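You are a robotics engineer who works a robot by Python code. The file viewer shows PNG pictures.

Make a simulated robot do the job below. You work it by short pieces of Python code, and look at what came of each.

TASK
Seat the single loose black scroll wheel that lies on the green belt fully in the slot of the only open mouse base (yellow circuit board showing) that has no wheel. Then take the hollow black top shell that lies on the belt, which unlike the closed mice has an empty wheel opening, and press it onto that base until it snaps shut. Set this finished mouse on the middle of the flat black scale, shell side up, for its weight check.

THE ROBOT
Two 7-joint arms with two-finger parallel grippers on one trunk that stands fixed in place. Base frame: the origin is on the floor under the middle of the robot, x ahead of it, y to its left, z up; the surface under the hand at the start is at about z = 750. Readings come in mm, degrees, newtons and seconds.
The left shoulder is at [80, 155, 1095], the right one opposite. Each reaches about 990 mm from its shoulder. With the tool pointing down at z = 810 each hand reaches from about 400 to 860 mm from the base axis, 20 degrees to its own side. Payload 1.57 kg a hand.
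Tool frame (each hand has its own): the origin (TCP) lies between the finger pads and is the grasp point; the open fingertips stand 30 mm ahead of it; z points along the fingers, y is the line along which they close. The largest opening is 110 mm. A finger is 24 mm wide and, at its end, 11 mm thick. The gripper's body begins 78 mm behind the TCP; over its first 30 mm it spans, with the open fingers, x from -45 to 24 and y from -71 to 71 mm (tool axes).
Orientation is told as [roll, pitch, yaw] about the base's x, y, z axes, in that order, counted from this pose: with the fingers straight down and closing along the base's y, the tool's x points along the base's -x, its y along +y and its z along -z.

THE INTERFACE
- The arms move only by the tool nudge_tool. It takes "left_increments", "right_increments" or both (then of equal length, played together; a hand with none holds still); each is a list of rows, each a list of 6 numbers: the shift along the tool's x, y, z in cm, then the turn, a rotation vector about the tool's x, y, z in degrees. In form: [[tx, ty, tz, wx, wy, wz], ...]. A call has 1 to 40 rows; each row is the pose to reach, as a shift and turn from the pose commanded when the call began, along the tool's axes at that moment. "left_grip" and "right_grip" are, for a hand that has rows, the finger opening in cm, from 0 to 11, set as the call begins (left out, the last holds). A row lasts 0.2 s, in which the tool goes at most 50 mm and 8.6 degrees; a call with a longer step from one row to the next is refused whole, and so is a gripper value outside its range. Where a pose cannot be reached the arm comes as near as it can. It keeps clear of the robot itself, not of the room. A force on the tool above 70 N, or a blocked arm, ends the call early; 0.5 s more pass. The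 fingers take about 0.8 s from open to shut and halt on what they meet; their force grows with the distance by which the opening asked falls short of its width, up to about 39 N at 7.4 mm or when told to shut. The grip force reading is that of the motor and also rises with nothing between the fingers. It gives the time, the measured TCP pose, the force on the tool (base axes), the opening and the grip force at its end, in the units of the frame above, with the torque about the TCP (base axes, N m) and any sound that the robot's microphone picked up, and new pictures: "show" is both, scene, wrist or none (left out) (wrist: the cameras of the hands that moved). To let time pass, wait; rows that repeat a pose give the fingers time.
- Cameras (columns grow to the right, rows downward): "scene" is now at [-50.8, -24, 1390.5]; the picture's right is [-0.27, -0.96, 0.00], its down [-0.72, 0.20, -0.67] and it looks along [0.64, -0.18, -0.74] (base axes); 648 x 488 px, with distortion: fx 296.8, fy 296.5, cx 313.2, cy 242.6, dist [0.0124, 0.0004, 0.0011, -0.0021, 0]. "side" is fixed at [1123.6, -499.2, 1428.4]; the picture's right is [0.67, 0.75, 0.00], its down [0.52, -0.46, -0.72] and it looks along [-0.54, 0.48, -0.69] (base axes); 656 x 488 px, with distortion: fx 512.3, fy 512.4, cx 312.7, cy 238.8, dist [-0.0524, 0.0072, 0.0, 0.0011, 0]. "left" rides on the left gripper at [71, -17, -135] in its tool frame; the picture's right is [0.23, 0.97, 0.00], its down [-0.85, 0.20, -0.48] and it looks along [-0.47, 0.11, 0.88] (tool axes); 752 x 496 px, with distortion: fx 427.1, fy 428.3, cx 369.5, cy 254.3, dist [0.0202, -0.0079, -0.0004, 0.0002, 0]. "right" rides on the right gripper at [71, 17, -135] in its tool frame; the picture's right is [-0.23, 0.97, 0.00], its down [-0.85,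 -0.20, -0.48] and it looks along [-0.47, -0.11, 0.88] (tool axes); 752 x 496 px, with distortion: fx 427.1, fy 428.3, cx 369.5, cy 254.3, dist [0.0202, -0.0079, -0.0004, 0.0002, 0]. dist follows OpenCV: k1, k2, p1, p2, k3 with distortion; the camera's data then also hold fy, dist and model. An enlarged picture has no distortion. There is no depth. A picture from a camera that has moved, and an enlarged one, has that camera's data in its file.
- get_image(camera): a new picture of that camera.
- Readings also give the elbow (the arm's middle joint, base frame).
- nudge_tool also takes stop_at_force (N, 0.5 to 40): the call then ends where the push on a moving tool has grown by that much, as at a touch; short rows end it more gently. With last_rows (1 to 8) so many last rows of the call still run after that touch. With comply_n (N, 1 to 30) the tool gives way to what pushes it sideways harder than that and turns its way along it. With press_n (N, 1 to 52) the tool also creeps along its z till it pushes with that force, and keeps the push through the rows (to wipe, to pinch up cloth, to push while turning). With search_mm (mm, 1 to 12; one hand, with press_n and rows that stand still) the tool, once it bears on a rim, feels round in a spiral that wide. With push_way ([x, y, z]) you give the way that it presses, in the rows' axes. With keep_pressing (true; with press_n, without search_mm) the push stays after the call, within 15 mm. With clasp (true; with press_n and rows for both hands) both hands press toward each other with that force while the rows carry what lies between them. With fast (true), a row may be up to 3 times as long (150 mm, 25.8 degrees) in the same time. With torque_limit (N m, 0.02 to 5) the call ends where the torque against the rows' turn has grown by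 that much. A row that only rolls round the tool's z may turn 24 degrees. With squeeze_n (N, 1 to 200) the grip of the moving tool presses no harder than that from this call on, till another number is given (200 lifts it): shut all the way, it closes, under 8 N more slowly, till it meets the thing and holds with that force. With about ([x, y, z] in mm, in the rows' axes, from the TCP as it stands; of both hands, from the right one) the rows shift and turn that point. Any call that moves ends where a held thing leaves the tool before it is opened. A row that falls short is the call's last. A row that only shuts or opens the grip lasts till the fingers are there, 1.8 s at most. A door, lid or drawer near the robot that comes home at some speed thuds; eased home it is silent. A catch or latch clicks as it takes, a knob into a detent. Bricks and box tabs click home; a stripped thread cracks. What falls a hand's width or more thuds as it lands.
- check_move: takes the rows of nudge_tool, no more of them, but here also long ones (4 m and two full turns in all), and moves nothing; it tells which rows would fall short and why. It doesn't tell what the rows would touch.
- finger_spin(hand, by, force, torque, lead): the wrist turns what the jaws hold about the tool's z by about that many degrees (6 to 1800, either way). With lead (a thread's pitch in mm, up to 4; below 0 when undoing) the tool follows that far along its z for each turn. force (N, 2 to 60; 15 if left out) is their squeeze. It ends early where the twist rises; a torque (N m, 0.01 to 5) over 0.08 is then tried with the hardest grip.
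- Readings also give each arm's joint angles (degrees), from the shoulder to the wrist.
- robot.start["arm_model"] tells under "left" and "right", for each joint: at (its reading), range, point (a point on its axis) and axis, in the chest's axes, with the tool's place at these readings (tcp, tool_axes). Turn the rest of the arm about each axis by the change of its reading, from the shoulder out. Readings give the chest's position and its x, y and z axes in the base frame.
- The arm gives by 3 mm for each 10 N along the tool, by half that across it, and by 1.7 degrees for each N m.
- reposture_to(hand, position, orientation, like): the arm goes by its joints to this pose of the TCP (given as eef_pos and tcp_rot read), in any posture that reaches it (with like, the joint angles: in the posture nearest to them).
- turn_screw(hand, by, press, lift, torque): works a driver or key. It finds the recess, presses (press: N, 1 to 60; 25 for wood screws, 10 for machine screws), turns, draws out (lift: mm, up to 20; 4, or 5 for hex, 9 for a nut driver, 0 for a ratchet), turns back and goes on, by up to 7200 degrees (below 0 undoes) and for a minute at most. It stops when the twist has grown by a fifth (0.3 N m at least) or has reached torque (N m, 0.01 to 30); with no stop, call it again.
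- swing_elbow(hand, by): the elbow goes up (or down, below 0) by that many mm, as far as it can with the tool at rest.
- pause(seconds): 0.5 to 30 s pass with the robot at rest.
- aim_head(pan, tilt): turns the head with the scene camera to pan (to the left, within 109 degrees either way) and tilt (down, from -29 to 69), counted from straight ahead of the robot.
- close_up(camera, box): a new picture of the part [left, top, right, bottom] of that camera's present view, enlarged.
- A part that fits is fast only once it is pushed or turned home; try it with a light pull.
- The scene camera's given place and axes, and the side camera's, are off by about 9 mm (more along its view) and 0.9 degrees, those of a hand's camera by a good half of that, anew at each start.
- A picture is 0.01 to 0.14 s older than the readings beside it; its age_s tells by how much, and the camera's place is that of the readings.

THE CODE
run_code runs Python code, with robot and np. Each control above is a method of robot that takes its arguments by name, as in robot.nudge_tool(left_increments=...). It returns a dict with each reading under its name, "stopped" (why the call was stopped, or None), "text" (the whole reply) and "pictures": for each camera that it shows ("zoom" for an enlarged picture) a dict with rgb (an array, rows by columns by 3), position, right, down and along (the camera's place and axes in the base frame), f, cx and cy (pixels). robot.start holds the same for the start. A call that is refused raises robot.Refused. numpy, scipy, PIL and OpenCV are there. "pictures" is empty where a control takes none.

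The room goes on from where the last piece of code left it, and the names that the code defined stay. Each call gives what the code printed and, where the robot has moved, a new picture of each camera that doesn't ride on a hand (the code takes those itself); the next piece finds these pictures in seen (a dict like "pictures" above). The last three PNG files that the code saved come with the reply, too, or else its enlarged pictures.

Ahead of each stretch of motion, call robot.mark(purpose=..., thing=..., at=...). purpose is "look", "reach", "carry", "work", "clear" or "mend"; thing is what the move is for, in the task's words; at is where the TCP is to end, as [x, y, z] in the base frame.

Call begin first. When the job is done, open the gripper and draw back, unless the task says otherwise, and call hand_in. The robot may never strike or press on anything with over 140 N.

Request:
begin()

```text
The code runs in /workdir/runs/start0.
time: 0.0
left_eef_pos: [591.2, 131.9, 1043.8]
left_tcp_rot: [0.1, 0.2, 0.0]
left_ft_force: [-0.4, 0.8, 0.1]
left_torque: [0.01, 0.02, -0.01]
left_finger_gap: 110.0
left_grasp_force: 0.1
left_joint angles: [-6.2, 24.2, -0.2, 98.3, -10.6, 58.8, 11.6]
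left_elbow: [277.7, 189.5, 1437.6]
right_eef_pos: [624.9, -318.0, 973.1]
right_tcp_rot: [0.0, 0.2, 0.0]
right_ft_force: [0.5, 0.1, -0.1]
right_torque: [-0.01, -0.01, 0.02]
right_finger_gap: 110.3
right_grasp_force: 0.0
right_joint angles: [14.2, 33.0, -0.5, 90.5, -10.6, 54.5, -8.6]
right_elbow: [316.7, -266.1, 1388.3]
chest position: [83.6, 0.2, 1095.0]
chest axes: [[1.0, -0.0002, -0.0035], [0.0002, 1.0, 0.0004], [0.0035, -0.0004, 1.0]]
head pan, tilt: [-15.5, 47.9]
at 0 s; pictures: scene, side
```

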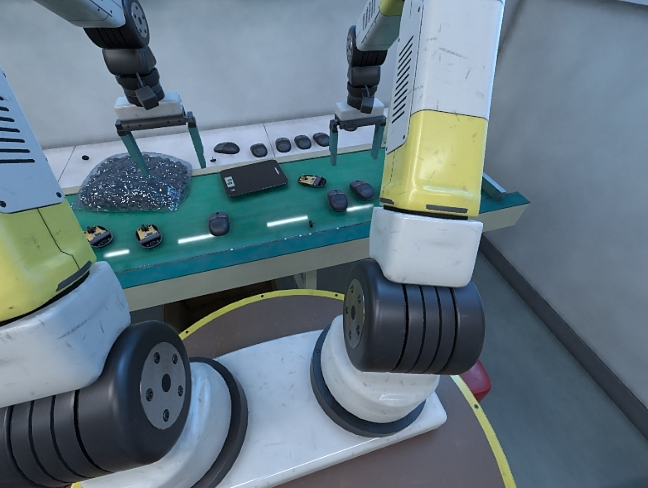

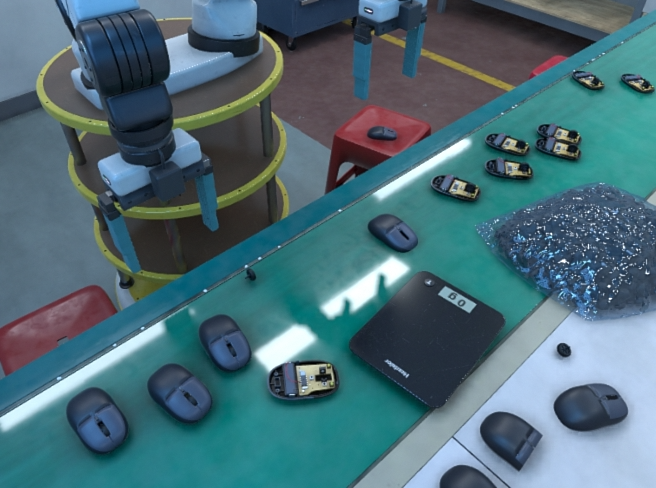

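```python
from PIL import Image
import cv2
def save(p,name,scale=1):
    im=Image.fromarray(p['rgb'])
    if scale!=1: im=im.resize((int(im.width*scale),int(im.height*scale)),Image.LANCZOS)
    im.save(name)
print(robot.start.keys())
print(robot.start['arm_model'])
r=robot.get_image(camera='right'); print(r['text']); pr0=r['pictures']['right']; save(pr0,'r0.png')
print({k:v for k,v in pr0.items() if k!='rgb'})
r=robot.get_image(camera='left'); pl0=r['pictures']['left']; save(pl0,'l0.png')
r=robot.close_up(camera='side',box=[180,200,440,420]); z=r['pictures']['zoom']; save(z,'z0.png');print({k:v for k,v in z.items() if k!='rgb'}, z['rgb'].shape)
```

```text
dict_keys(['stopped', 'text', 'time', 'left_eef_pos', 'left_tcp_rot', 'left_ft_force', 'left_torque', 'left_finger_gap', 'left_grasp_force', 'left_joint angles', 'left_elbow', 'right_eef_pos', 'right_tcp_rot', 'right_ft_force', 'right_torque', 'right_finger_gap', 'right_grasp_force', 'right_joint angles', 'right_elbow', 'chest position', 'chest axes', 'head pan, tilt', 'pictures', 'arm_model'])
{'left': {'at': [-6.15, 24.18, -0.2, 98.31, -10.6, 58.76, 11.56], 'range': [[-129.0, 129.0], [-84.0, 118.0], [-147.0, 147.0], [2.0, 147.0], [-164.0, 164.0], [-115.0, 115.0], [-172.0, 172.0]], 'point': [[-3.3, 131.5, -147.7], [-3.8, 155.5, 0.3], [43.7, 167.5, 107.3], [189.7, 189.5, 341.9], [303.7, 173.4, 317.3], [502.5, 132.8, 195.9], [503.0, 132.8, 125.9]], 'axis': [[-0.0035, 0.1597, 0.9871], [0.1077, 0.9815, -0.1584], [-0.4041, -0.1024, -0.909], [0.1046, 0.982, -0.1571], [-0.8407, 0.1718, 0.5135], [0.2006, 0.9797, 0.0008], [-0.006, 0.0004, 1.0]], 'slides': [False, False, False, False, False, False, False], 'tcp': [504.0, 132.7, -47.1], 'tool_axes': [[-1.0, 0.0003, -0.006], [0.0003, 1.0, -0.0004], [0.006, -0.0004, -1.0]]}, 'right':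 {'at': [14.23, 33.04, -0.48, 90.47, -10.55, 54.48, -8.64], 'range': [[-129.0, 129.0], [-84.0, 118.0], [-147.0, 147.0], [2.0, 147.0], [-164.0, 164.0], [-115.0, 115.0], [-172.0, 172.0]], 'point': [[-3.3, -130.7, -147.6], [-3.8, -154.5, 0.5], [58.0, -185.8, 95.6], [233.6, -263.5, 295.5], [344.1, -287.4, 262.4], [535.2, -316.4, 126.1], [535.6, -316.4, 56.1]], 'axis': [[0.0035, 0.1589, -0.9873], [0.2453, 0.957, 0.1549], [0.5256, -0.2655, 0.8082], [0.2521, 0.956, 0.1501], [0.8082, -0.1227, -0.576], [0.1504, 0.9886, 0.0004], [0.0061, -0.0005, -1.0]], 'slides': [False, False, False, False, False, False, False], 'tcp': [536.7, -316.5, -116.8], 'tool_axes': [[-1.0, 0.0002, -0.0061], [0.0002, 1.0, -0.0005], [0.0061, -0.0005, -1.0]]}}
taken
{'position': array([ 550.6, -301.4, 1108.9]), 'right': array([0.2266, 0.974 , 0.0015]), 'down': array([ 0.8559, -0.1998,  0.477 ]), 'along': array([ 0.4649, -0.1068, -0.8789]), 'f': 427.1, 'cx': 369.5, 'cy': 254.3, 'fy': 428.3, 'dist': array([ 0.0202, -0.0079, -0.0004,  0.0002,  0.    ]), 'model': 'radial', 'age_s': 0.097}
{'position': array([1123.6, -499.2, 1428.4]), 'right': array([0.6655, 0.7464, 0.    ]), 'down': array([ 0.5156, -0.4597, -0.7231]), 'along': array([-0.5397,  0.4812, -0.6908]), 'f': 1127.7, 'cx': 334.4, 'cy': 85.7, 'age_s': 0.079} (489, 656, 3)
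at 0 s; pictures: r0.png, l0.png, z0.png
```

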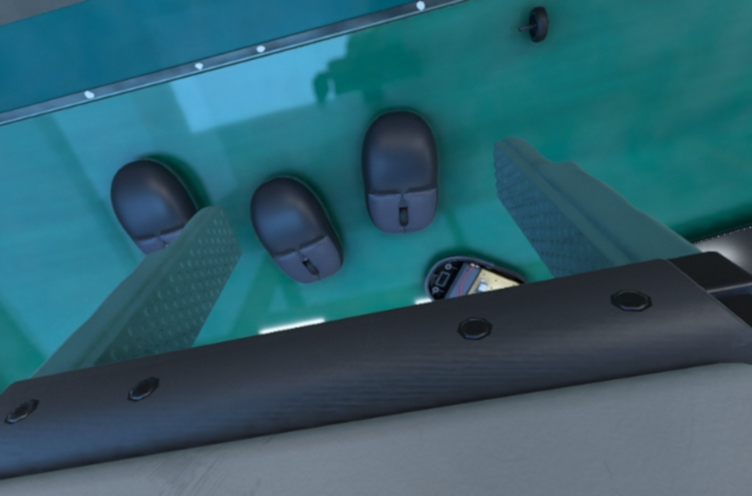

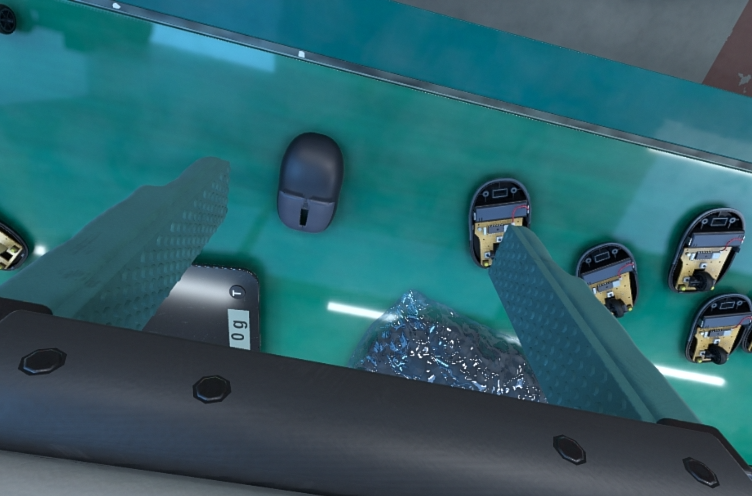

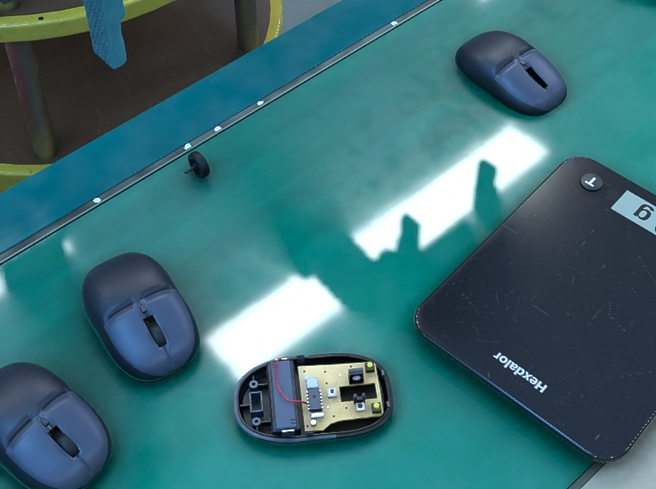

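```python
def cu(cam,box,name):
    r=robot.close_up(camera=cam,box=box); z=r['pictures']['zoom']; save(z,name); return z
zb_s=cu('side',[255,345,355,420],'z1.png')
zw_s=cu('side',[225,253,279,293],'z2.png')
zw_r=cu('right',[495,0,575,53],'z3.png')
for z in (zb_s,zw_s,zw_r): print({k:v for k,v in z.items() if k!='rgb'}, z['rgb'].shape)
```

```text
{'position': array([1123.6, -499.2, 1428.4]), 'right': array([0.6655, 0.7464, 0.    ]), 'down': array([ 0.5156, -0.4597, -0.7231]), 'along': array([-0.5397,  0.4812, -0.6908]), 'f': 3293.8, 'cx': 378.4, 'cy': -684.5, 'age_s': 0.079} (489, 656, 3)
{'position': array([1123.6, -499.2, 1428.4]), 'right': array([0.6655, 0.7464, 0.    ]), 'down': array([ 0.5156, -0.4597, -0.7231]), 'along': array([-0.5397,  0.4812, -0.6908]), 'f': 6197.4, 'cx': 1064.1, 'cy': -170.2, 'age_s': 0.079} (489, 656, 3)
{'position': array([ 550.6, -301.4, 1108.9]), 'right': array([0.2266, 0.974 , 0.0015]), 'down': array([ 0.8559, -0.1998,  0.477 ]), 'along': array([ 0.4649, -0.1068, -0.8789]), 'f': 4044.2, 'cx': -1178.9, 'cy': 2382.1, 'age_s': 0.097} (497, 752, 3)
at 0 s; pictures: z1.png, z2.png, z3.png
```

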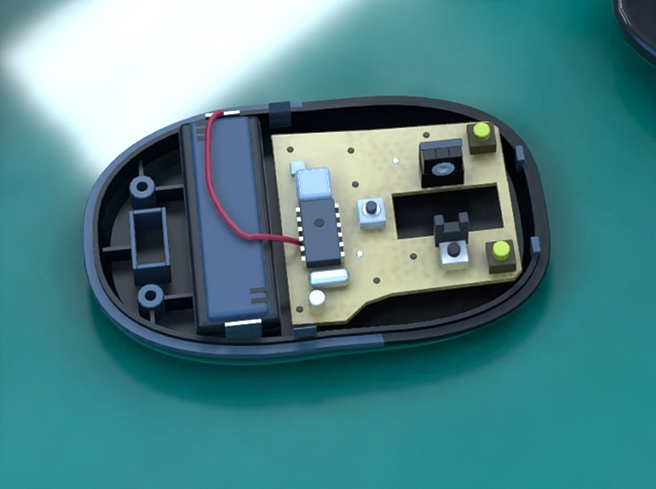

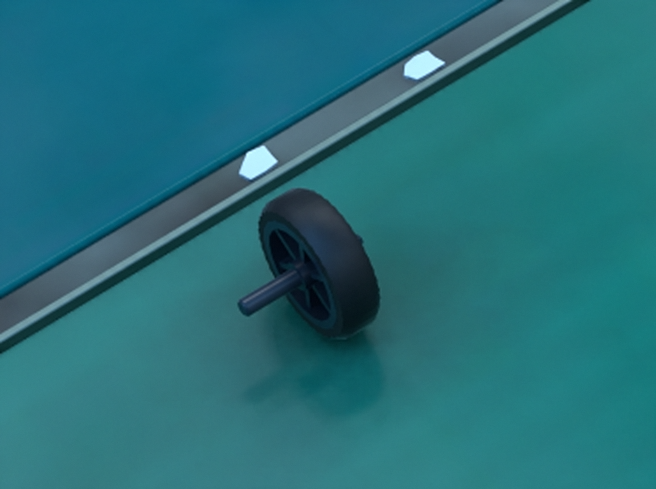

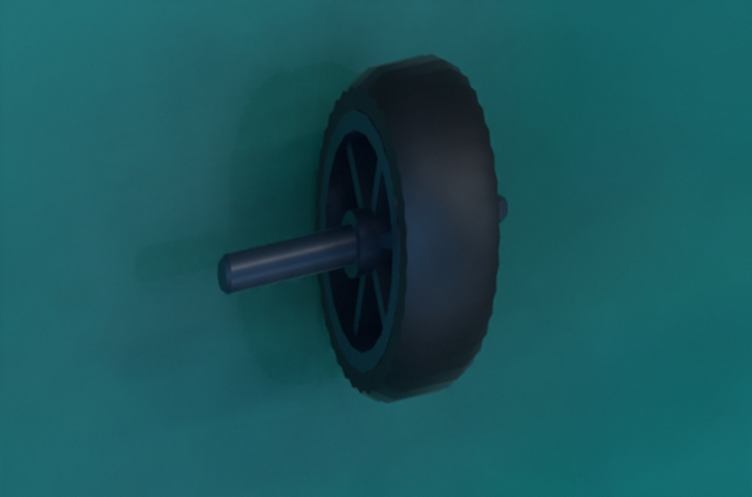

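```python
z4=cu('side',[420,150,530,215],'z4.png')
z5=cu('left',[640,195,752,305],'z5.png')
z6=cu('left',[0,0,70,46],'z6.png')
for z in (z4,z5,z6): print({k:v for k,v in z.items() if k!='rgb'}, z['rgb'].shape)
```

```text
{'position': array([1123.6, -499.2, 1428.4]), 'right': array([0.6655, 0.7464, 0.    ]), 'down': array([ 0.5156, -0.4597, -0.7231]), 'along': array([-0.5397,  0.4812, -0.6908]), 'f': 3004.5, 'cx': -630.5, 'cy': 577.1, 'age_s': 0.079} (489, 656, 3)
{'position': array([ 519.4,  114.7, 1179.5]), 'right': array([-0.2274,  0.9739,  0.0016]), 'down': array([0.8549, 0.1988, 0.4792]), 'along': array([ 0.4663,  0.1102, -0.8777]), 'f': 1949.5, 'cx': -1001.7, 'cy': 267.4, 'age_s': 0.069} (497, 752, 3)
{'position': array([ 519.4,  114.7, 1179.5]), 'right': array([-0.2274,  0.9739,  0.0016]), 'down': array([0.8549, 0.1988, 0.4792]), 'along': array([ 0.4663,  0.1102, -0.8777]), 'f': 4653.6, 'cx': 3979.0, 'cy': 2731.0, 'age_s': 0.069} (497, 752, 3)
at 0 s; pictures: z4.png, z5.png, z6.png
```

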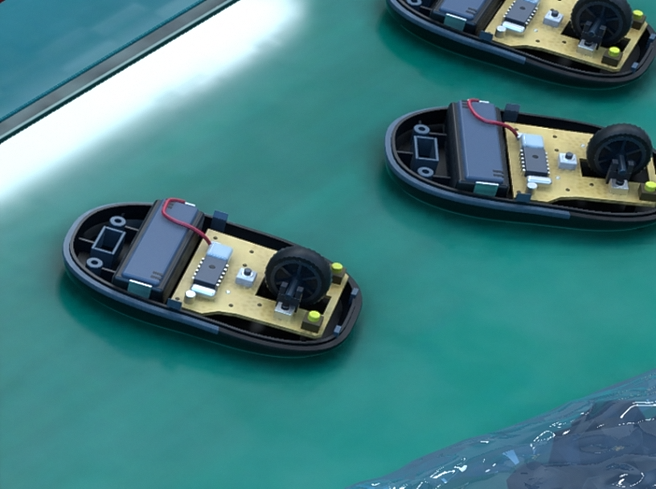

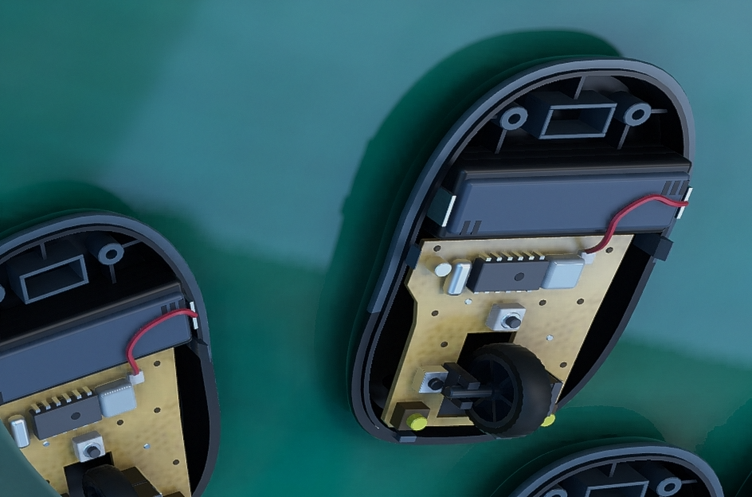

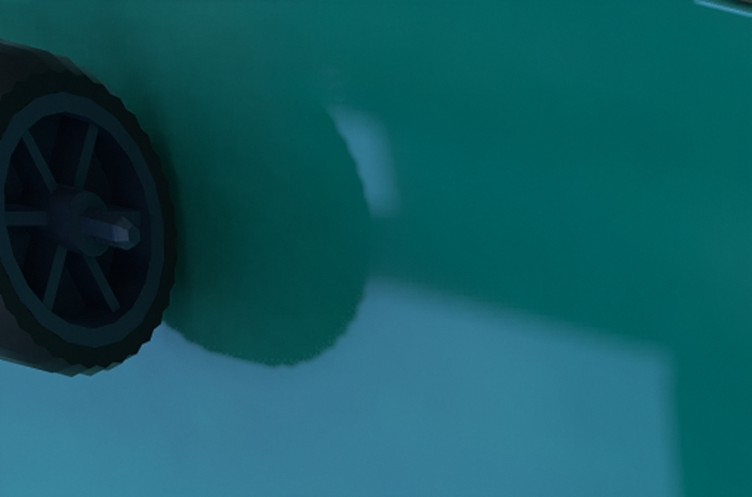

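```python
z7=cu('side',[452,180,484,204],'z7.png')
z8=cu('left',[680,260,730,298],'z8.png')
z9=cu('side',[302,360,342,392],'z9.png')
for z in (z7,z8,z9): print({k:v for k,v in z.items() if k!='rgb'}, z['rgb'].shape)
```

```text
{'position': array([1123.6, -499.2, 1428.4]), 'right': array([0.6655, 0.7464, 0.    ]), 'down': array([ 0.5156, -0.4597, -0.7231]), 'along': array([-0.5397,  0.4812, -0.6908]), 'f': 7558.4, 'cx': -1973.2, 'cy': 937.6, 'age_s': 0.079} (489, 656, 3)
{'position': array([ 519.4,  114.7, 1179.5]), 'right': array([-0.2274,  0.9739,  0.0016]), 'down': array([0.8549, 0.1988, 0.4792]), 'along': array([ 0.4663,  0.1102, -0.8777]), 'f': 5646.2, 'cx': -4016.6, 'cy': -75.4, 'age_s': 0.069} (497, 752, 3)
{'position': array([1123.6, -499.2, 1428.4]), 'right': array([0.6655, 0.7464, 0.    ]), 'down': array([ 0.5156, -0.4597, -0.7231]), 'along': array([-0.5397,  0.4812, -0.6908]), 'f': 7558.4, 'cx': 190.9, 'cy': -1787.4, 'age_s': 0.079} (489, 656, 3)
at 0 s; pictures: z7.png, z8.png, z9.png
```

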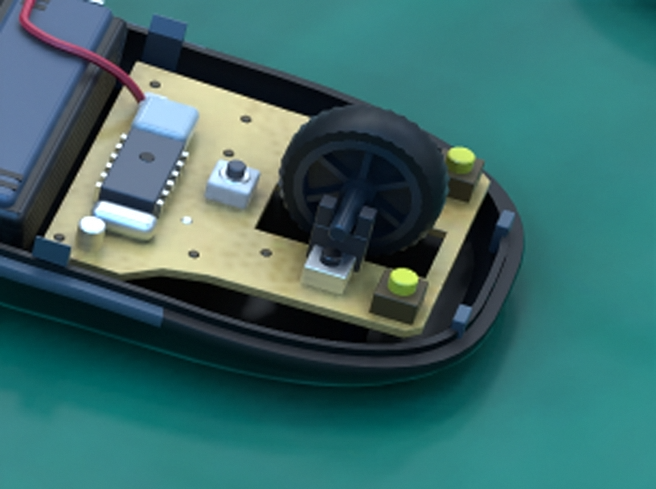

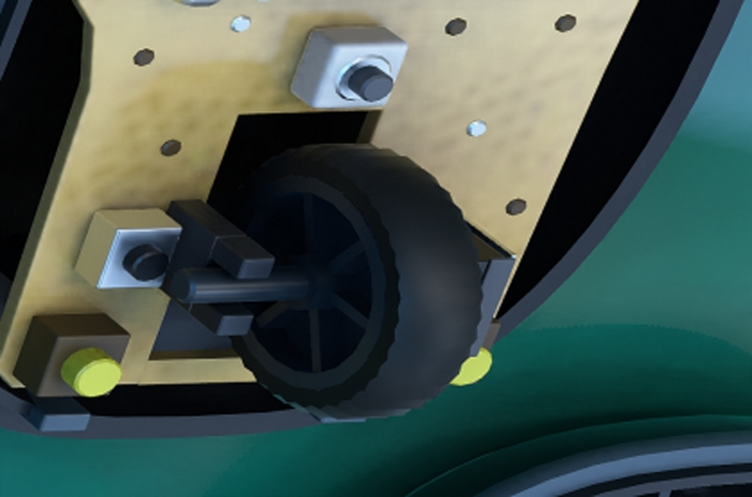

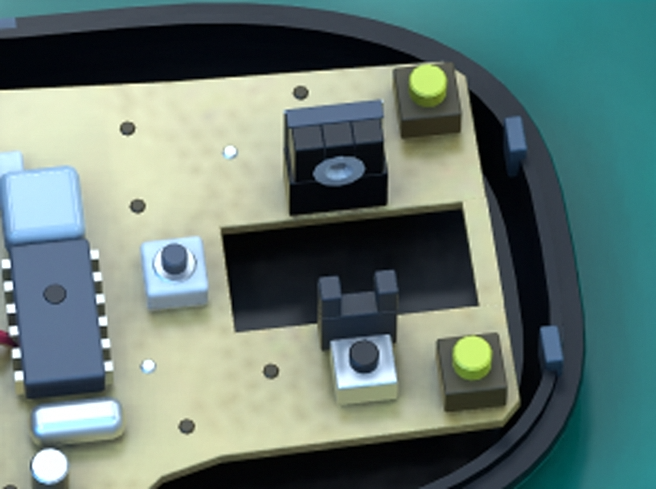

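```python
def ray(p,u,v):
    if 'dist' in p and p.get('dist') is not None:
        K=np.array([[p['f'],0,p['cx']],[0,p.get('fy',p['f']),p['cy']],[0,0,1.]])
        x,y=cv2.undistortPoints(np.array([[[u,v]]],float),K,np.array(p['dist'],float))[0,0]
    else:
        x=(u-p['cx'])/p['f']; y=(v-p['cy'])/p['f']
    d=x*np.array(p['right'])+y*np.array(p['down'])+np.array(p['along'])
    return np.array(p['position'],float), d/np.linalg.norm(d)
def onz(p,u,v,z):
    o,d=ray(p,u,v); return o+d*(z-o[2])/d[2]
def tri(*obs):
    A=np.zeros((3,3));b=np.zeros(3);R=[]
    for p,u,v in obs:
        o,d=ray(p,u,v);M=np.eye(3)-np.outer(d,d);A+=M;b+=M@o;R.append((o,M))
    X=np.linalg.solve(A,b)
    return X,[float(np.linalg.norm(M@(X-o))) for o,M in R]
def proj(p,X):
    q=np.array(X,float)-np.array(p['position'])
    x=q@np.array(p['right'])/(q@np.array(p['along']));y=q@np.array(p['down'])/(q@np.array(p['along']))
    if p.get('dist') is not None:
        k1,k2,p1,p2,k3=p['dist'];r2=x*x+y*y;c=1+k1*r2+k2*r2*r2
        x,y=x*c+2*p1*x*y+p2*(r2+2*x*x),y*c+p1*(r2+2*y*y)+2*p2*x*y
    return np.array([p['cx']+p['f']*x,p['cy']+p.get('fy',p['f'])*y])
np.set_printoptions(precision=2,suppress=True)
print('long axle tip',tri((zw_s,244,307),(zw_r,224,274)))
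print('long axle root',tri((zw_s,299,276),(zw_r,356,246)))
print('hex tip',tri((zw_s,361,241),(zw_r,504,208),(z6,125,235)))
print('hex tip r,l',tri((zw_r,504,208),(z6,125,235)))
zb_r=cu('right',[415,245,535,315],'z1.png')
zb_h=cu('scene',[290,165,335,198],'z2.png')
zs_l=cu('left',[230,125,390,240],'z3.png')
```

```text
long axle tip (array([ 583.45, -186.46,  742.35]), [5.7629770454487685, 5.762977045448874])
long axle root (array([ 583.72, -176.16,  741.93]), [5.427236795726302, 5.427236795726274])
hex tip (array([ 589.64, -174.13,  760.51]), [10.068782908791178, 8.877532817361278, 6.163920031819623])
hex tip r,l (array([ 585.7 , -177.93,  765.48]), [5.113239320270732, 5.113239320270781])
at 0 s; pictures: z1.png, z2.png, z3.png
```

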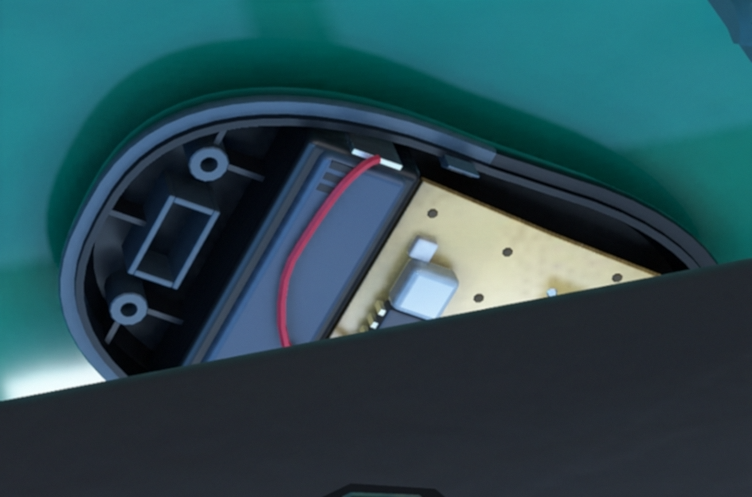

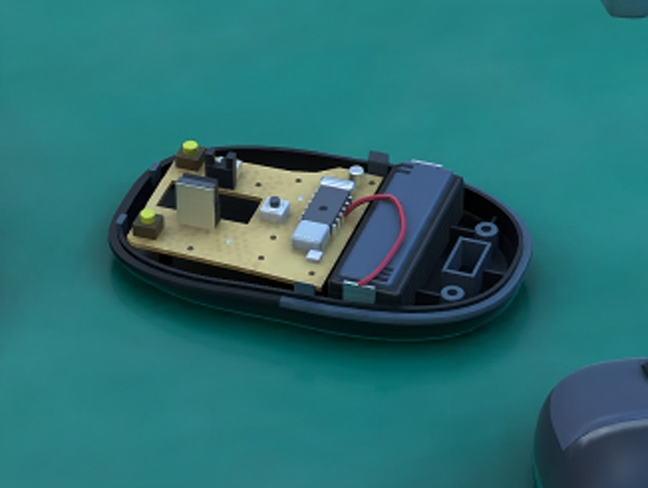

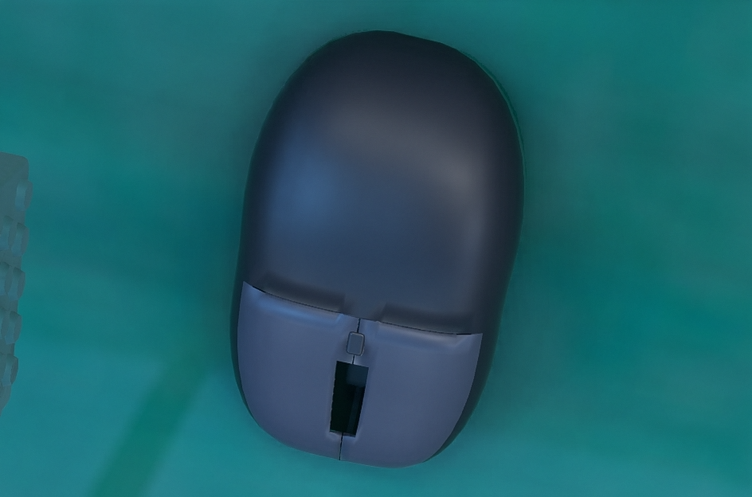

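```python
fr1=cu('right',[470,120,590,200],'z1.png')
fr2=cu('right',[150,190,270,270],'z2.png')
fs1=cu('side',[100,190,230,287],'z3.png')
from scipy.spatial.transform import Rotation as Rot
R0=np.diag([-1.,1,-1])
def Rtool(rpy): return Rot.from_euler('xyz',rpy,degrees=True).as_matrix()@R0
S=robot.start
Rr=Rtool(S['right_tcp_rot']);Pr=np.array(S['right_eef_pos'])
print(S['right_tcp_rot'],Pr,Rr)
for p,n in((fr1,'fr1'),(fr2,'fr2'),(fs1,'fs1')):
    for x in(-12,0,12):
        for y in(-55.15,55.15):
            print(n,x,y,proj(p,Pr+Rr@np.array([x,y,30])))
print(Rr.T@(pr0['position']-Pr), [ (Rr.T@pr0[k]).tolist() for k in('right','down','along')])
```

```text
[0.0, 0.2, 0.0] [ 624.9 -318.   973.1] [[-1.  0. -0.]
 [ 0.  1.  0.]
 [ 0.  0. -1.]]
fr1 -12 -55.15 [-1317.61   956.58]
fr1 -12 55.15 [212.52 641.48]
fr1 0 -55.15 [-1377.     814.91]
fr1 0 55.15 [197.95 480.28]
fr1 12 -55.15 [-1440.05   664.51]
fr1 12 55.15 [182.42 308.46]
fr2 -12 -55.15 [670.69 523.48]
fr2 -12 55.15 [2200.82  208.38]
fr2 0 -55.15 [611.3  381.81]
fr2 0 55.15 [2186.25   47.18]
fr2 12 -55.15 [548.25 231.41]
fr2 12 55.15 [2170.72 -124.64]
fs1 -12 -55.15 [179.45 407.77]
fs1 -12 55.15 [539.75 214.53]
fs1 0 -55.15 [157.52 382.43]
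fs1 0 55.15 [516.21 192.8 ]
fs1 12 -55.15 [136.01 357.58]
fs1 12 55.15 [493.08 171.45]
[  74.77   16.6  -135.54] [[-0.22659338349813246, 0.974, -0.002290972472176383], [-0.8542297448392411, -0.1998, -0.479984742499056], [-0.4679651011989469, -0.1068, 0.8772718415974945]]
at 0 s; pictures: z1.png, z2.png, z3.png
```

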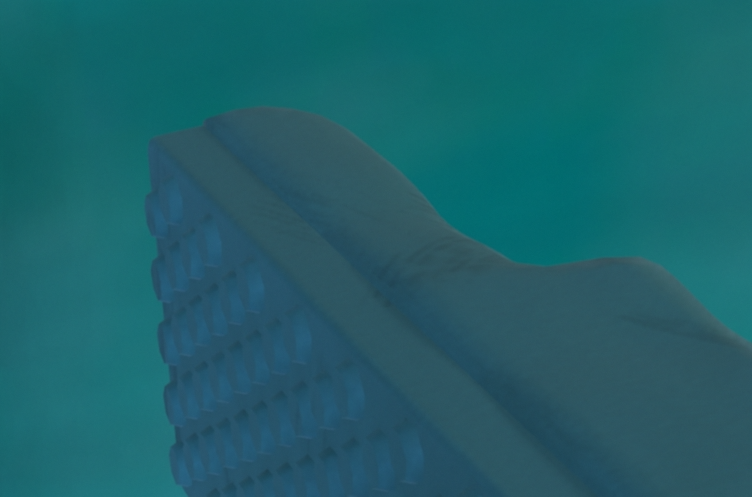

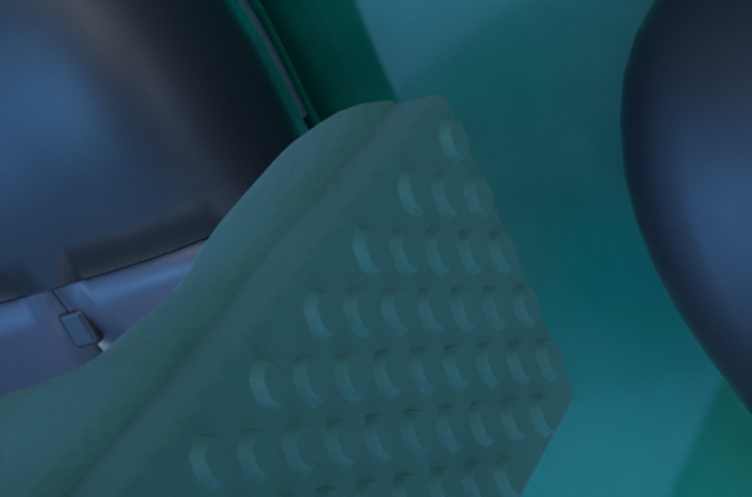

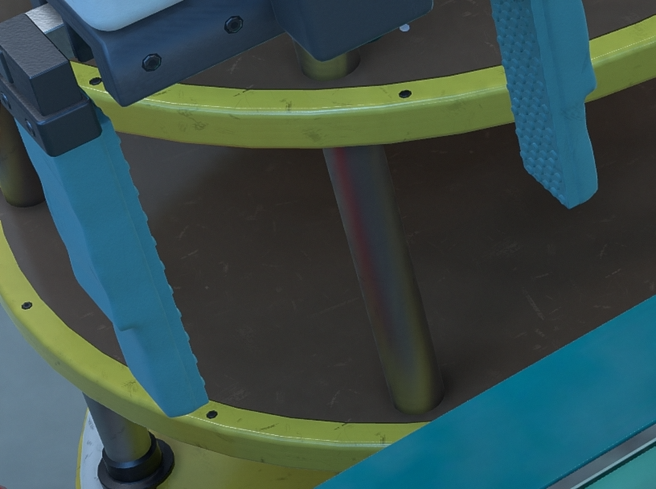

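```python
import time
def mosaic(cam,box,zoom=6):
    base=robot.get_image(camera=cam)['pictures'][cam]
    H,W=base['rgb'].shape[:2]
    F=base['f']*zoom
    l,t,r_,b=box
    cx=(base['cx']-l)*zoom;cy=(base['cy']-t)*zoom
    w=int((r_-l)*zoom);h=int((b-t)*zoom)
    acc=np.zeros((h,w,3),np.float32);wt=np.zeros((h,w),np.float32)
    tw=W/zoom;th=H/zoom
    nx=max(1,int(np.ceil((r_-l-tw)/(tw*0.88)))+1);ny=max(1,int(np.ceil((b-t-th)/(th*0.88)))+1)
    for x in (np.linspace(l,r_-tw,nx)):
        for y in np.linspace(t,b-th,ny):
            z=robot.close_up(camera=cam,box=[int(x),int(y),min(W,int(x+tw+1)),min(H,int(y+th+1))])['pictures']['zoom']
            s=F/z['f'];M=np.array([[s,0,cx-s*z['cx']],[0,s,cy-s*z['cy']]])
            hh,ww=z['rgb'].shape[:2]
            m=np.outer(np.minimum(np.arange(hh)+1,hh-np.arange(hh)),np.minimum(np.arange(ww)+1,ww-np.arange(ww))).astype(np.float32)
            mw=cv2.warpAffine(m,M,(w,h))
            acc+=cv2.warpAffine(z['rgb'].astype(np.float32),M,(w,h),borderMode=cv2.BORDER_REPLICATE)*mw[...,None];wt+=mw
    p={k:base[k] for k in('position','right','down','along')}
    p.update(f=F,cx=cx,cy=cy,rgb=(acc/np.maximum(wt,1e-6)[...,None]).clip(0,255).astype(np.uint8),cam=cam)
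    return p
t=time.time()
MR0=mosaic('right',[0,0,752,430]);print(time.time()-t)
ML0=mosaic('left',[0,0,752,420]);print(time.time()-t)
save(MR0,'z1.png',0.3);save(ML0,'z2.png',0.3)
```

```text
55.75374364852905
109.1529610157013
at 0 s; pictures: z1.png, z2.png
```

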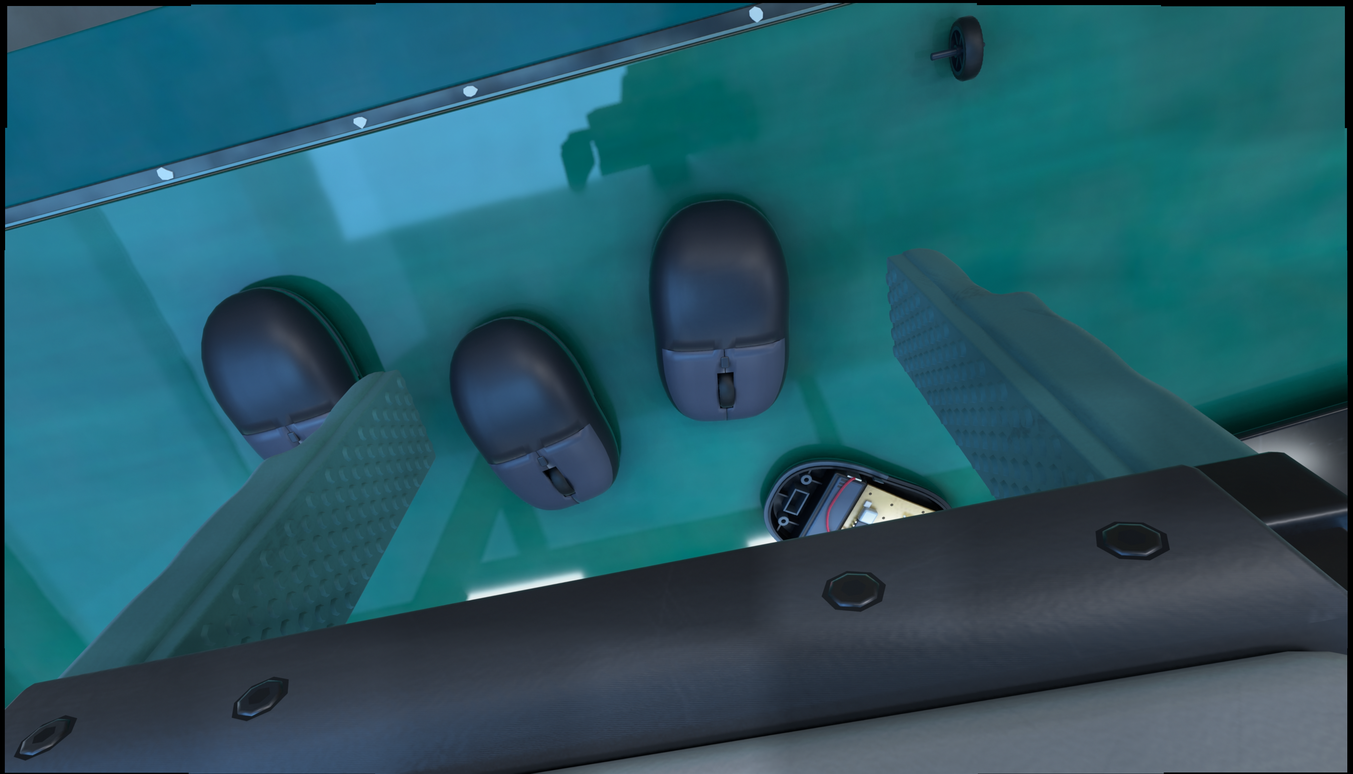

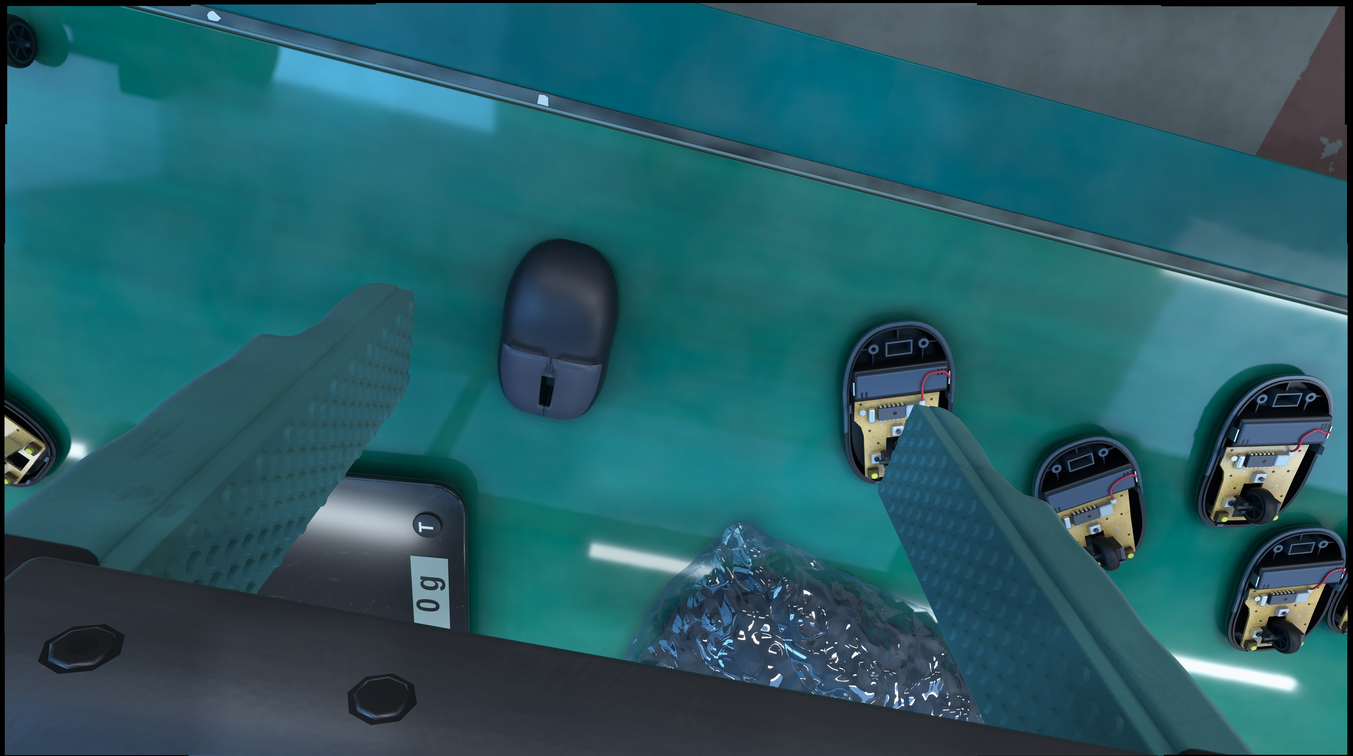

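```python
MS0=mosaic('side',[0,50,600,470]);
MH0=mosaic('scene',[70,120,400,250]);
save(MS0,'z1.png',0.38);save(MH0,'z2.png',0.7)
```

```text
at 0 s; pictures: z1.png, z2.png
```

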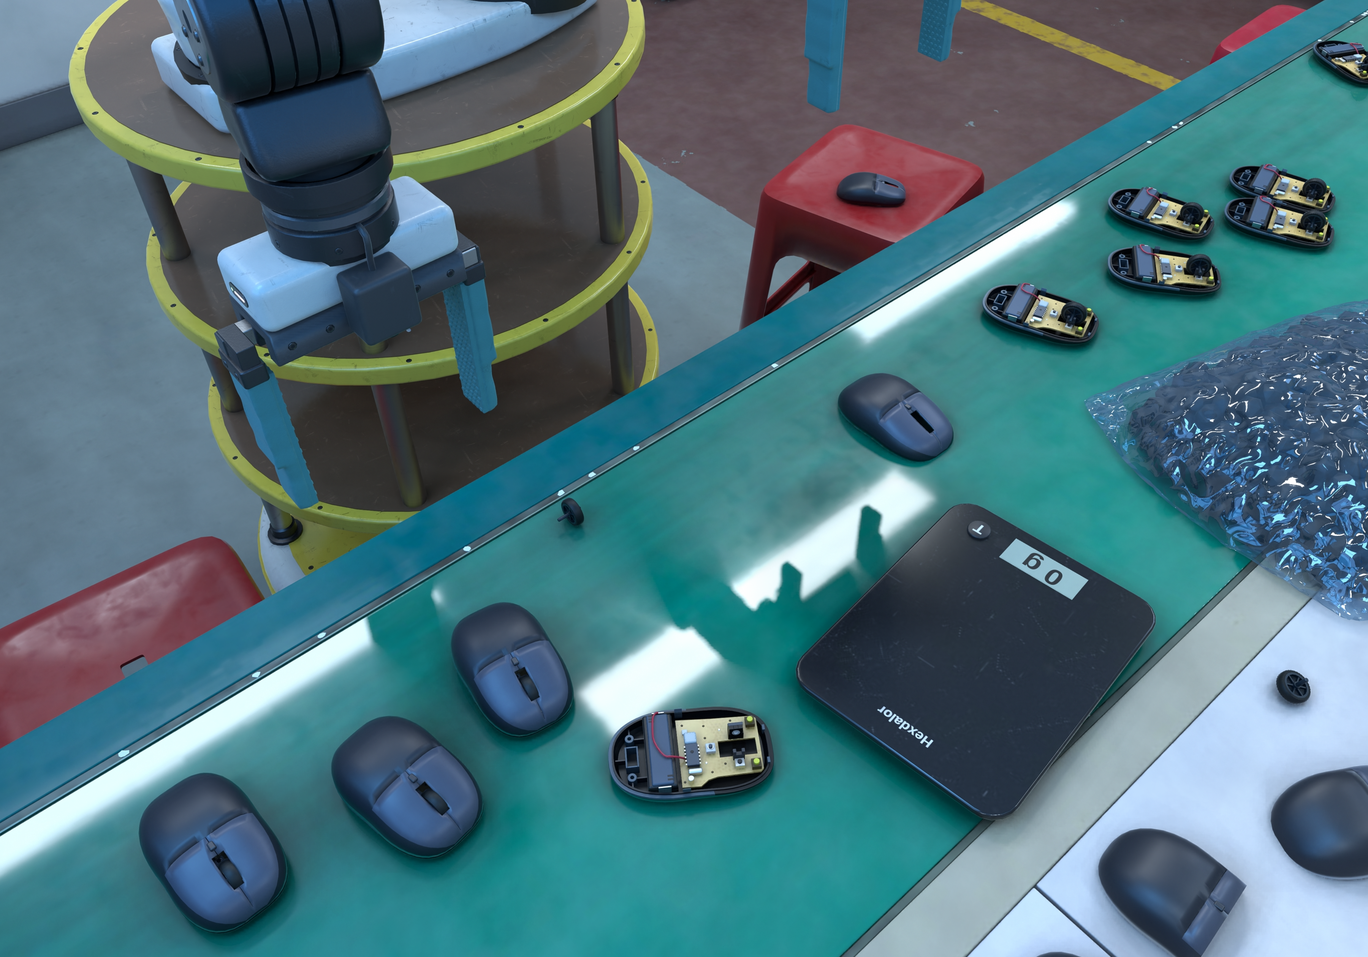

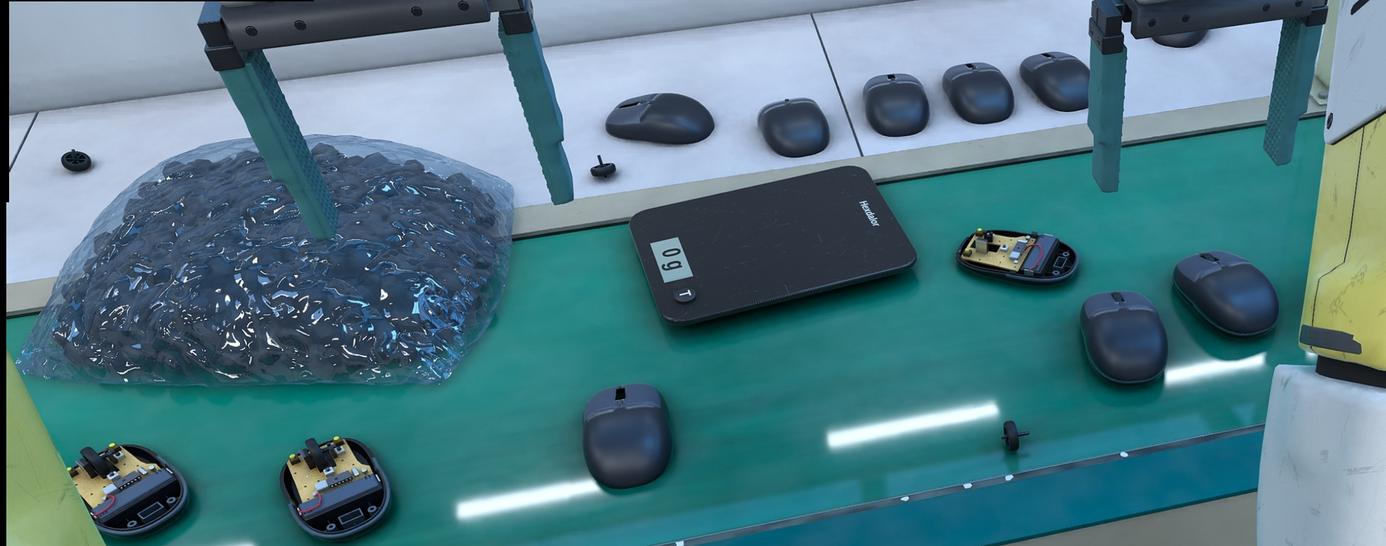

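```python
from PIL import ImageDraw
def blob(p,u,v,kind,r=30):
    u=int(u);v=int(v);y0=max(0,v-r);x0=max(0,u-r)
    a=p['rgb'][y0:v+r,x0:u+r].astype(np.float32)
    if kind=='white': s=a.min(2)
    elif kind=='green': s=a[...,1]*1.0-a[...,2]*0.6-a[...,0]*0.4
    elif kind=='dark': s=-a.mean(2)
    s=cv2.GaussianBlur(s,(0,0),0.8)
    c=s[max(0,v-y0-6):v-y0+6,max(0,u-x0-6):u-x0+6].max()
    th=np.median(s)+(0.7 if kind!='dark' else 0.55)*(c-np.median(s))
    n,lab,st,ce=cv2.connectedComponentsWithStats((s>th).astype(np.uint8))
    i=1+np.argmin([np.hypot(ce[k][0]+x0-u,ce[k][1]+y0-v)+(100 if st[k][4]<5 else 0) for k in range(1,n)])
    return (ce[i][0]+x0,ce[i][1]+y0)
def sheet(items,name,half=30,sc=3,cols=7,gain=1.0):
    W=2*half*sc;rows=(len(items)+cols-1)//cols
    im=Image.new('RGB',(cols*W,rows*W))
    for i,(lab,p,u,v) in enumerate(items):
        M=np.array([[sc,0,W/2-sc*u],[0,sc,W/2-sc*v]],float)
        a=cv2.warpAffine(p['rgb'],M,(W,W),flags=cv2.INTER_CUBIC)
        if gain!=1: a=(255*(a/255.)**(1/gain)).astype(np.uint8)
        c=Image.fromarray(a);d=ImageDraw.Draw(c)
        for dx,dy in((1,0),(-1,0),(0,1),(0,-1)): d.line([W/2+4*dx,W/2+4*dy,W/2+14*dx,W/2+14*dy],fill=(255,0,0))
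        d.text((2,2),lab,fill=(255,255,0));d.rectangle([0,0,W-1,W-1],outline=(0,0,0))
        im.paste(c,((i%cols)*W,(i//cols)*W))
    im.save(name)
V={'R0':MR0,'L0':ML0,'S':MS0,'H':MH0}
OBS={}
def add(view,name,u,v,s=1,kind=None,r=30):
    u/=s;v/=s
    if kind: u,v=blob(V[view],u,v,kind,r)
    OBS[(view,name)]=(u,v)
for n,u,v in[('c1',165,174),('c2',360,122),('c3',470,91),('c4',756,14)]: add('R0',n,u,v,.3,'white',60)
for n,u,v in[('c7',214,16),('c8',543,100)]: add('L0',n,u,v,.3,'white',60)
for n,u,v in[('c1',123,753),('c2',256,675),('c3',322,635),('c4',467,549),('c5',561,493),('c6',592,475),('c7',636,448),('c8',775,366)]: add('S',n,u,v,.38,'white')
for n,u,v in[('c4',1124,454),('c5',1009,478),('c6',968,486),('c7',905,498)]: add('H',n,u,v,.7,'white',15)
for n,u,v in[('gL',749,719),('gR',757,761),('Ag_R',1080,333),('Ag_L',1089,315),('Bg_L',1211,263),('Bg_R',1210,281),('Cg_R',1197,228),('Cg_L',1205,213),('Dg_R',1321,237)]: add('S',n,u,v,.38,'green',15)
for n,u,v in[('gL',968,250),('gR',980,231),('Ag_R',337,439),('Ag_L',291,457),('Bg_R',112,446),('Bg_L',74,471)]: add('H',n,u,v,.7,'green',10)
for n,u,v in[('gL',29,451),('gR',7,478),('Ag_R',875,476),('Bg_L',1131,555),('Cg_R',1224,519),('Dg_R',1255,644)]: add('L0',n,u,v,.3,'green',22)
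for n,u,v in[('d1',1015,539),('d2',999,559),('d3',1088,579),('d4',1072,600)]: add('S',n,u,v,.38)
for n,u,v in[('d1',664,283),('d2',692,276),('d3',650,243),('d4',678,237)]: add('H',n,u,v,.7)
for n,u,v in[('d1',448,559),('d2',411,555)]: add('L0',n,u,v,.3)
def showobs(name,f=lambda k:True,**kw): sheet([(k[0]+' '+k[1],V[k[0]],*uv) for k,uv in OBS.items() if f(k)],name,**kw)
showobs('z1.png',half=25,sc=3,cols=9)
```

```text
at 0 s; pictures: z1.png
```

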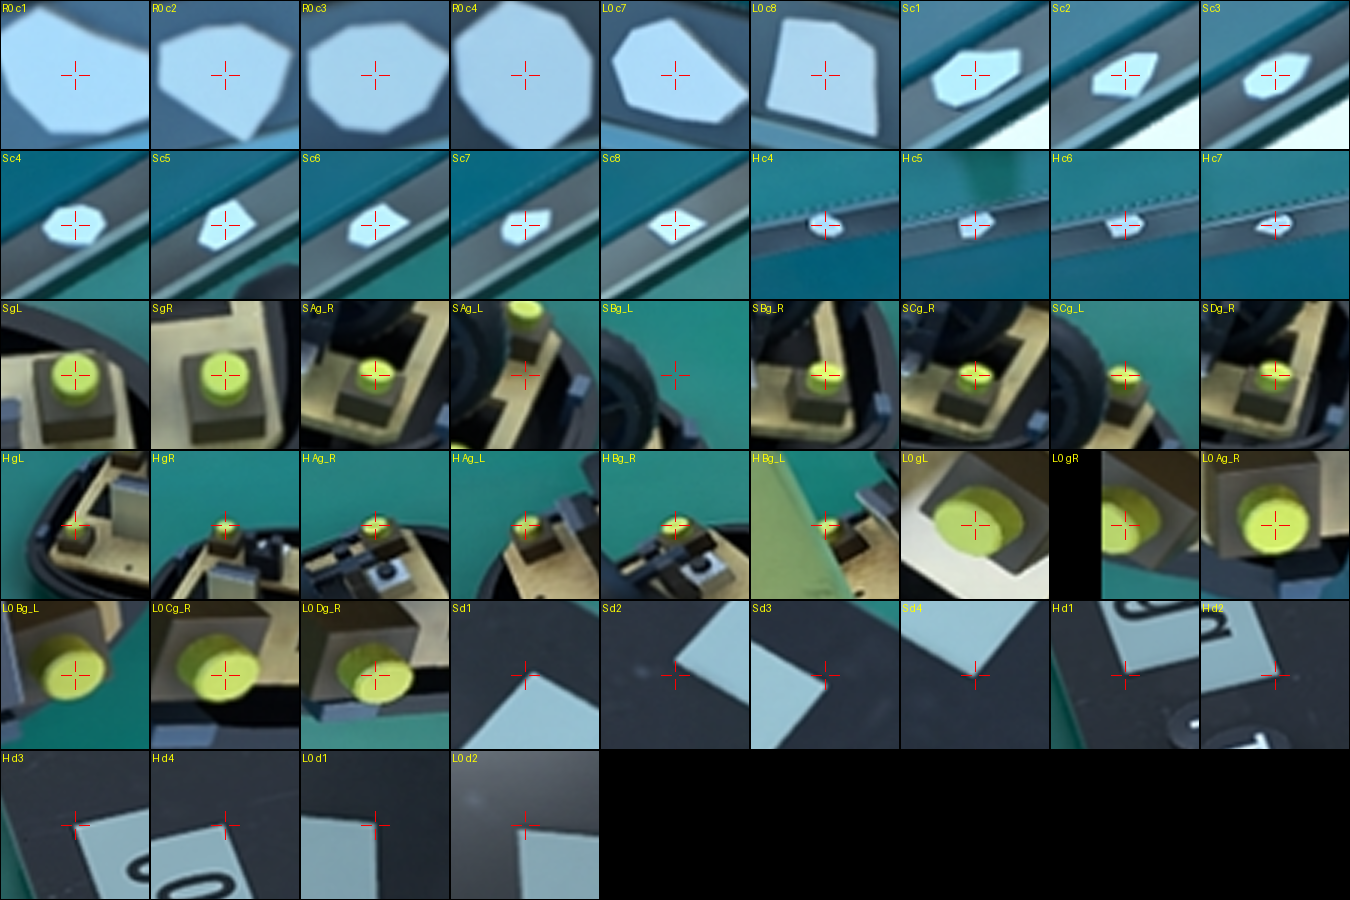

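```python
def adj(view,name,du,dv,sc=3):
    u,v=OBS[(view,name)];OBS[(view,name)]=(u+du/sc,v+dv/sc)
for k in[('S','Bg_L'),('H','Bg_L'),('L0','gR')]: OBS.pop(k)
adj('S','Ag_L',0,-66);adj('L0','gL',-7,5);adj('L0','Dg_R',8,3);adj('L0','Cg_R',2,1);adj('L0','Ag_R',2,1);adj('S','gL',0,-2);adj('S','gR',0,-2)
adj('S','d1',8,-2);adj('S','d2',-1,-14);adj('S','d3',3,11);adj('S','d4',0,2);adj('H','d1',2,-1);adj('H','d2',3,-1);adj('L0','d2',-8,4);adj('L0','d1',1,-2)
def addz(view,name,z,u,v,kind=None,r=12):
    if kind: u,v=blob(z,u,v,kind,r)
    p=V[view];OBS[(view,name)]=(p['cx']+(u-z['cx'])*p['f']/z['f'],p['cy']+(v-z['cy'])*p['f']/z['f'])
def crop(p,u,v,w,h,sc=1,gain=1.0):
    W=int(w*sc);H=int(h*sc)
    M=np.array([[sc,0,W/2-sc*u],[0,sc,H/2-sc*v]],float)
    q=dict(p);a=cv2.warpAffine(p['rgb'],M,(W,H),flags=cv2.INTER_CUBIC)
    if gain!=1: a=(255*(a/255.)**(1/gain)).astype(np.uint8)
    q.update(rgb=a,f=p['f']*sc,cx=p['cx']*sc+M[0,2],cy=p['cy']*sc+M[1,2]);return q
# base features
for n,u,v,k in[('bL',142,186,None),('bR',151,295,None),('h1',290,149,'dark'),('h2',351,150,'dark'),('h3',355,184,'dark'),('h4',426,135,'dark'),('h5',413,256,'dark'),('h6',377,280,'dark'),('h7',299,309,'dark'),('w1',395,160,'white'),('w2',360,254,'white')]: addz('S',n,zb_s,u,v,k,8)
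for n,u,v,k in[('bL',209,164,None),('bR',128,309,None),('h1',432,213,'dark'),('h2',508,252,'dark'),('h3',479,298,'dark'),('h4',617,277,'dark')]: addz('R0',n,zb_r,u,v,k,10)
for n,u,v,k in[('bL',453,293,None),('bR',486,229,None),('h1',312,273,'dark'),('h2',256,260,'dark'),('h3',264,239,'dark'),('h4',190,248,'dark'),('h5',258,184,'dark'),('h6',300,180,'dark')]: addz('H',n,zb_h,u,v,k,7)
addz('S','ax',zw_s,244,308);addz('R0','ax',zw_r,224,274);addz('L0','hex',z6,125,235)
addz('R0','F+p',fr1,153,140);addz('R0','F-p',fr2,440,96);addz('R0','F-m',fr2,572,400)
c1=crop(MS0,400/.38,450/.38,680,420,2,1.3);save(c1,'z1.png')
c2=crop(MH0,1190/.7,165/.7,340,130,4,1.3);save(c2,'z2.png')
c3=crop(MS0,885/.38,70/.38,460,260,2,1.3);c4=crop(MH0,440/.7,210/.7,460,130,2,1.3)
Image.fromarray(np.vstack([c3['rgb'],c4['rgb']])).save('z3.png')
```

```text
at 0 s; pictures: z1.png, z2.png, z3.png
```

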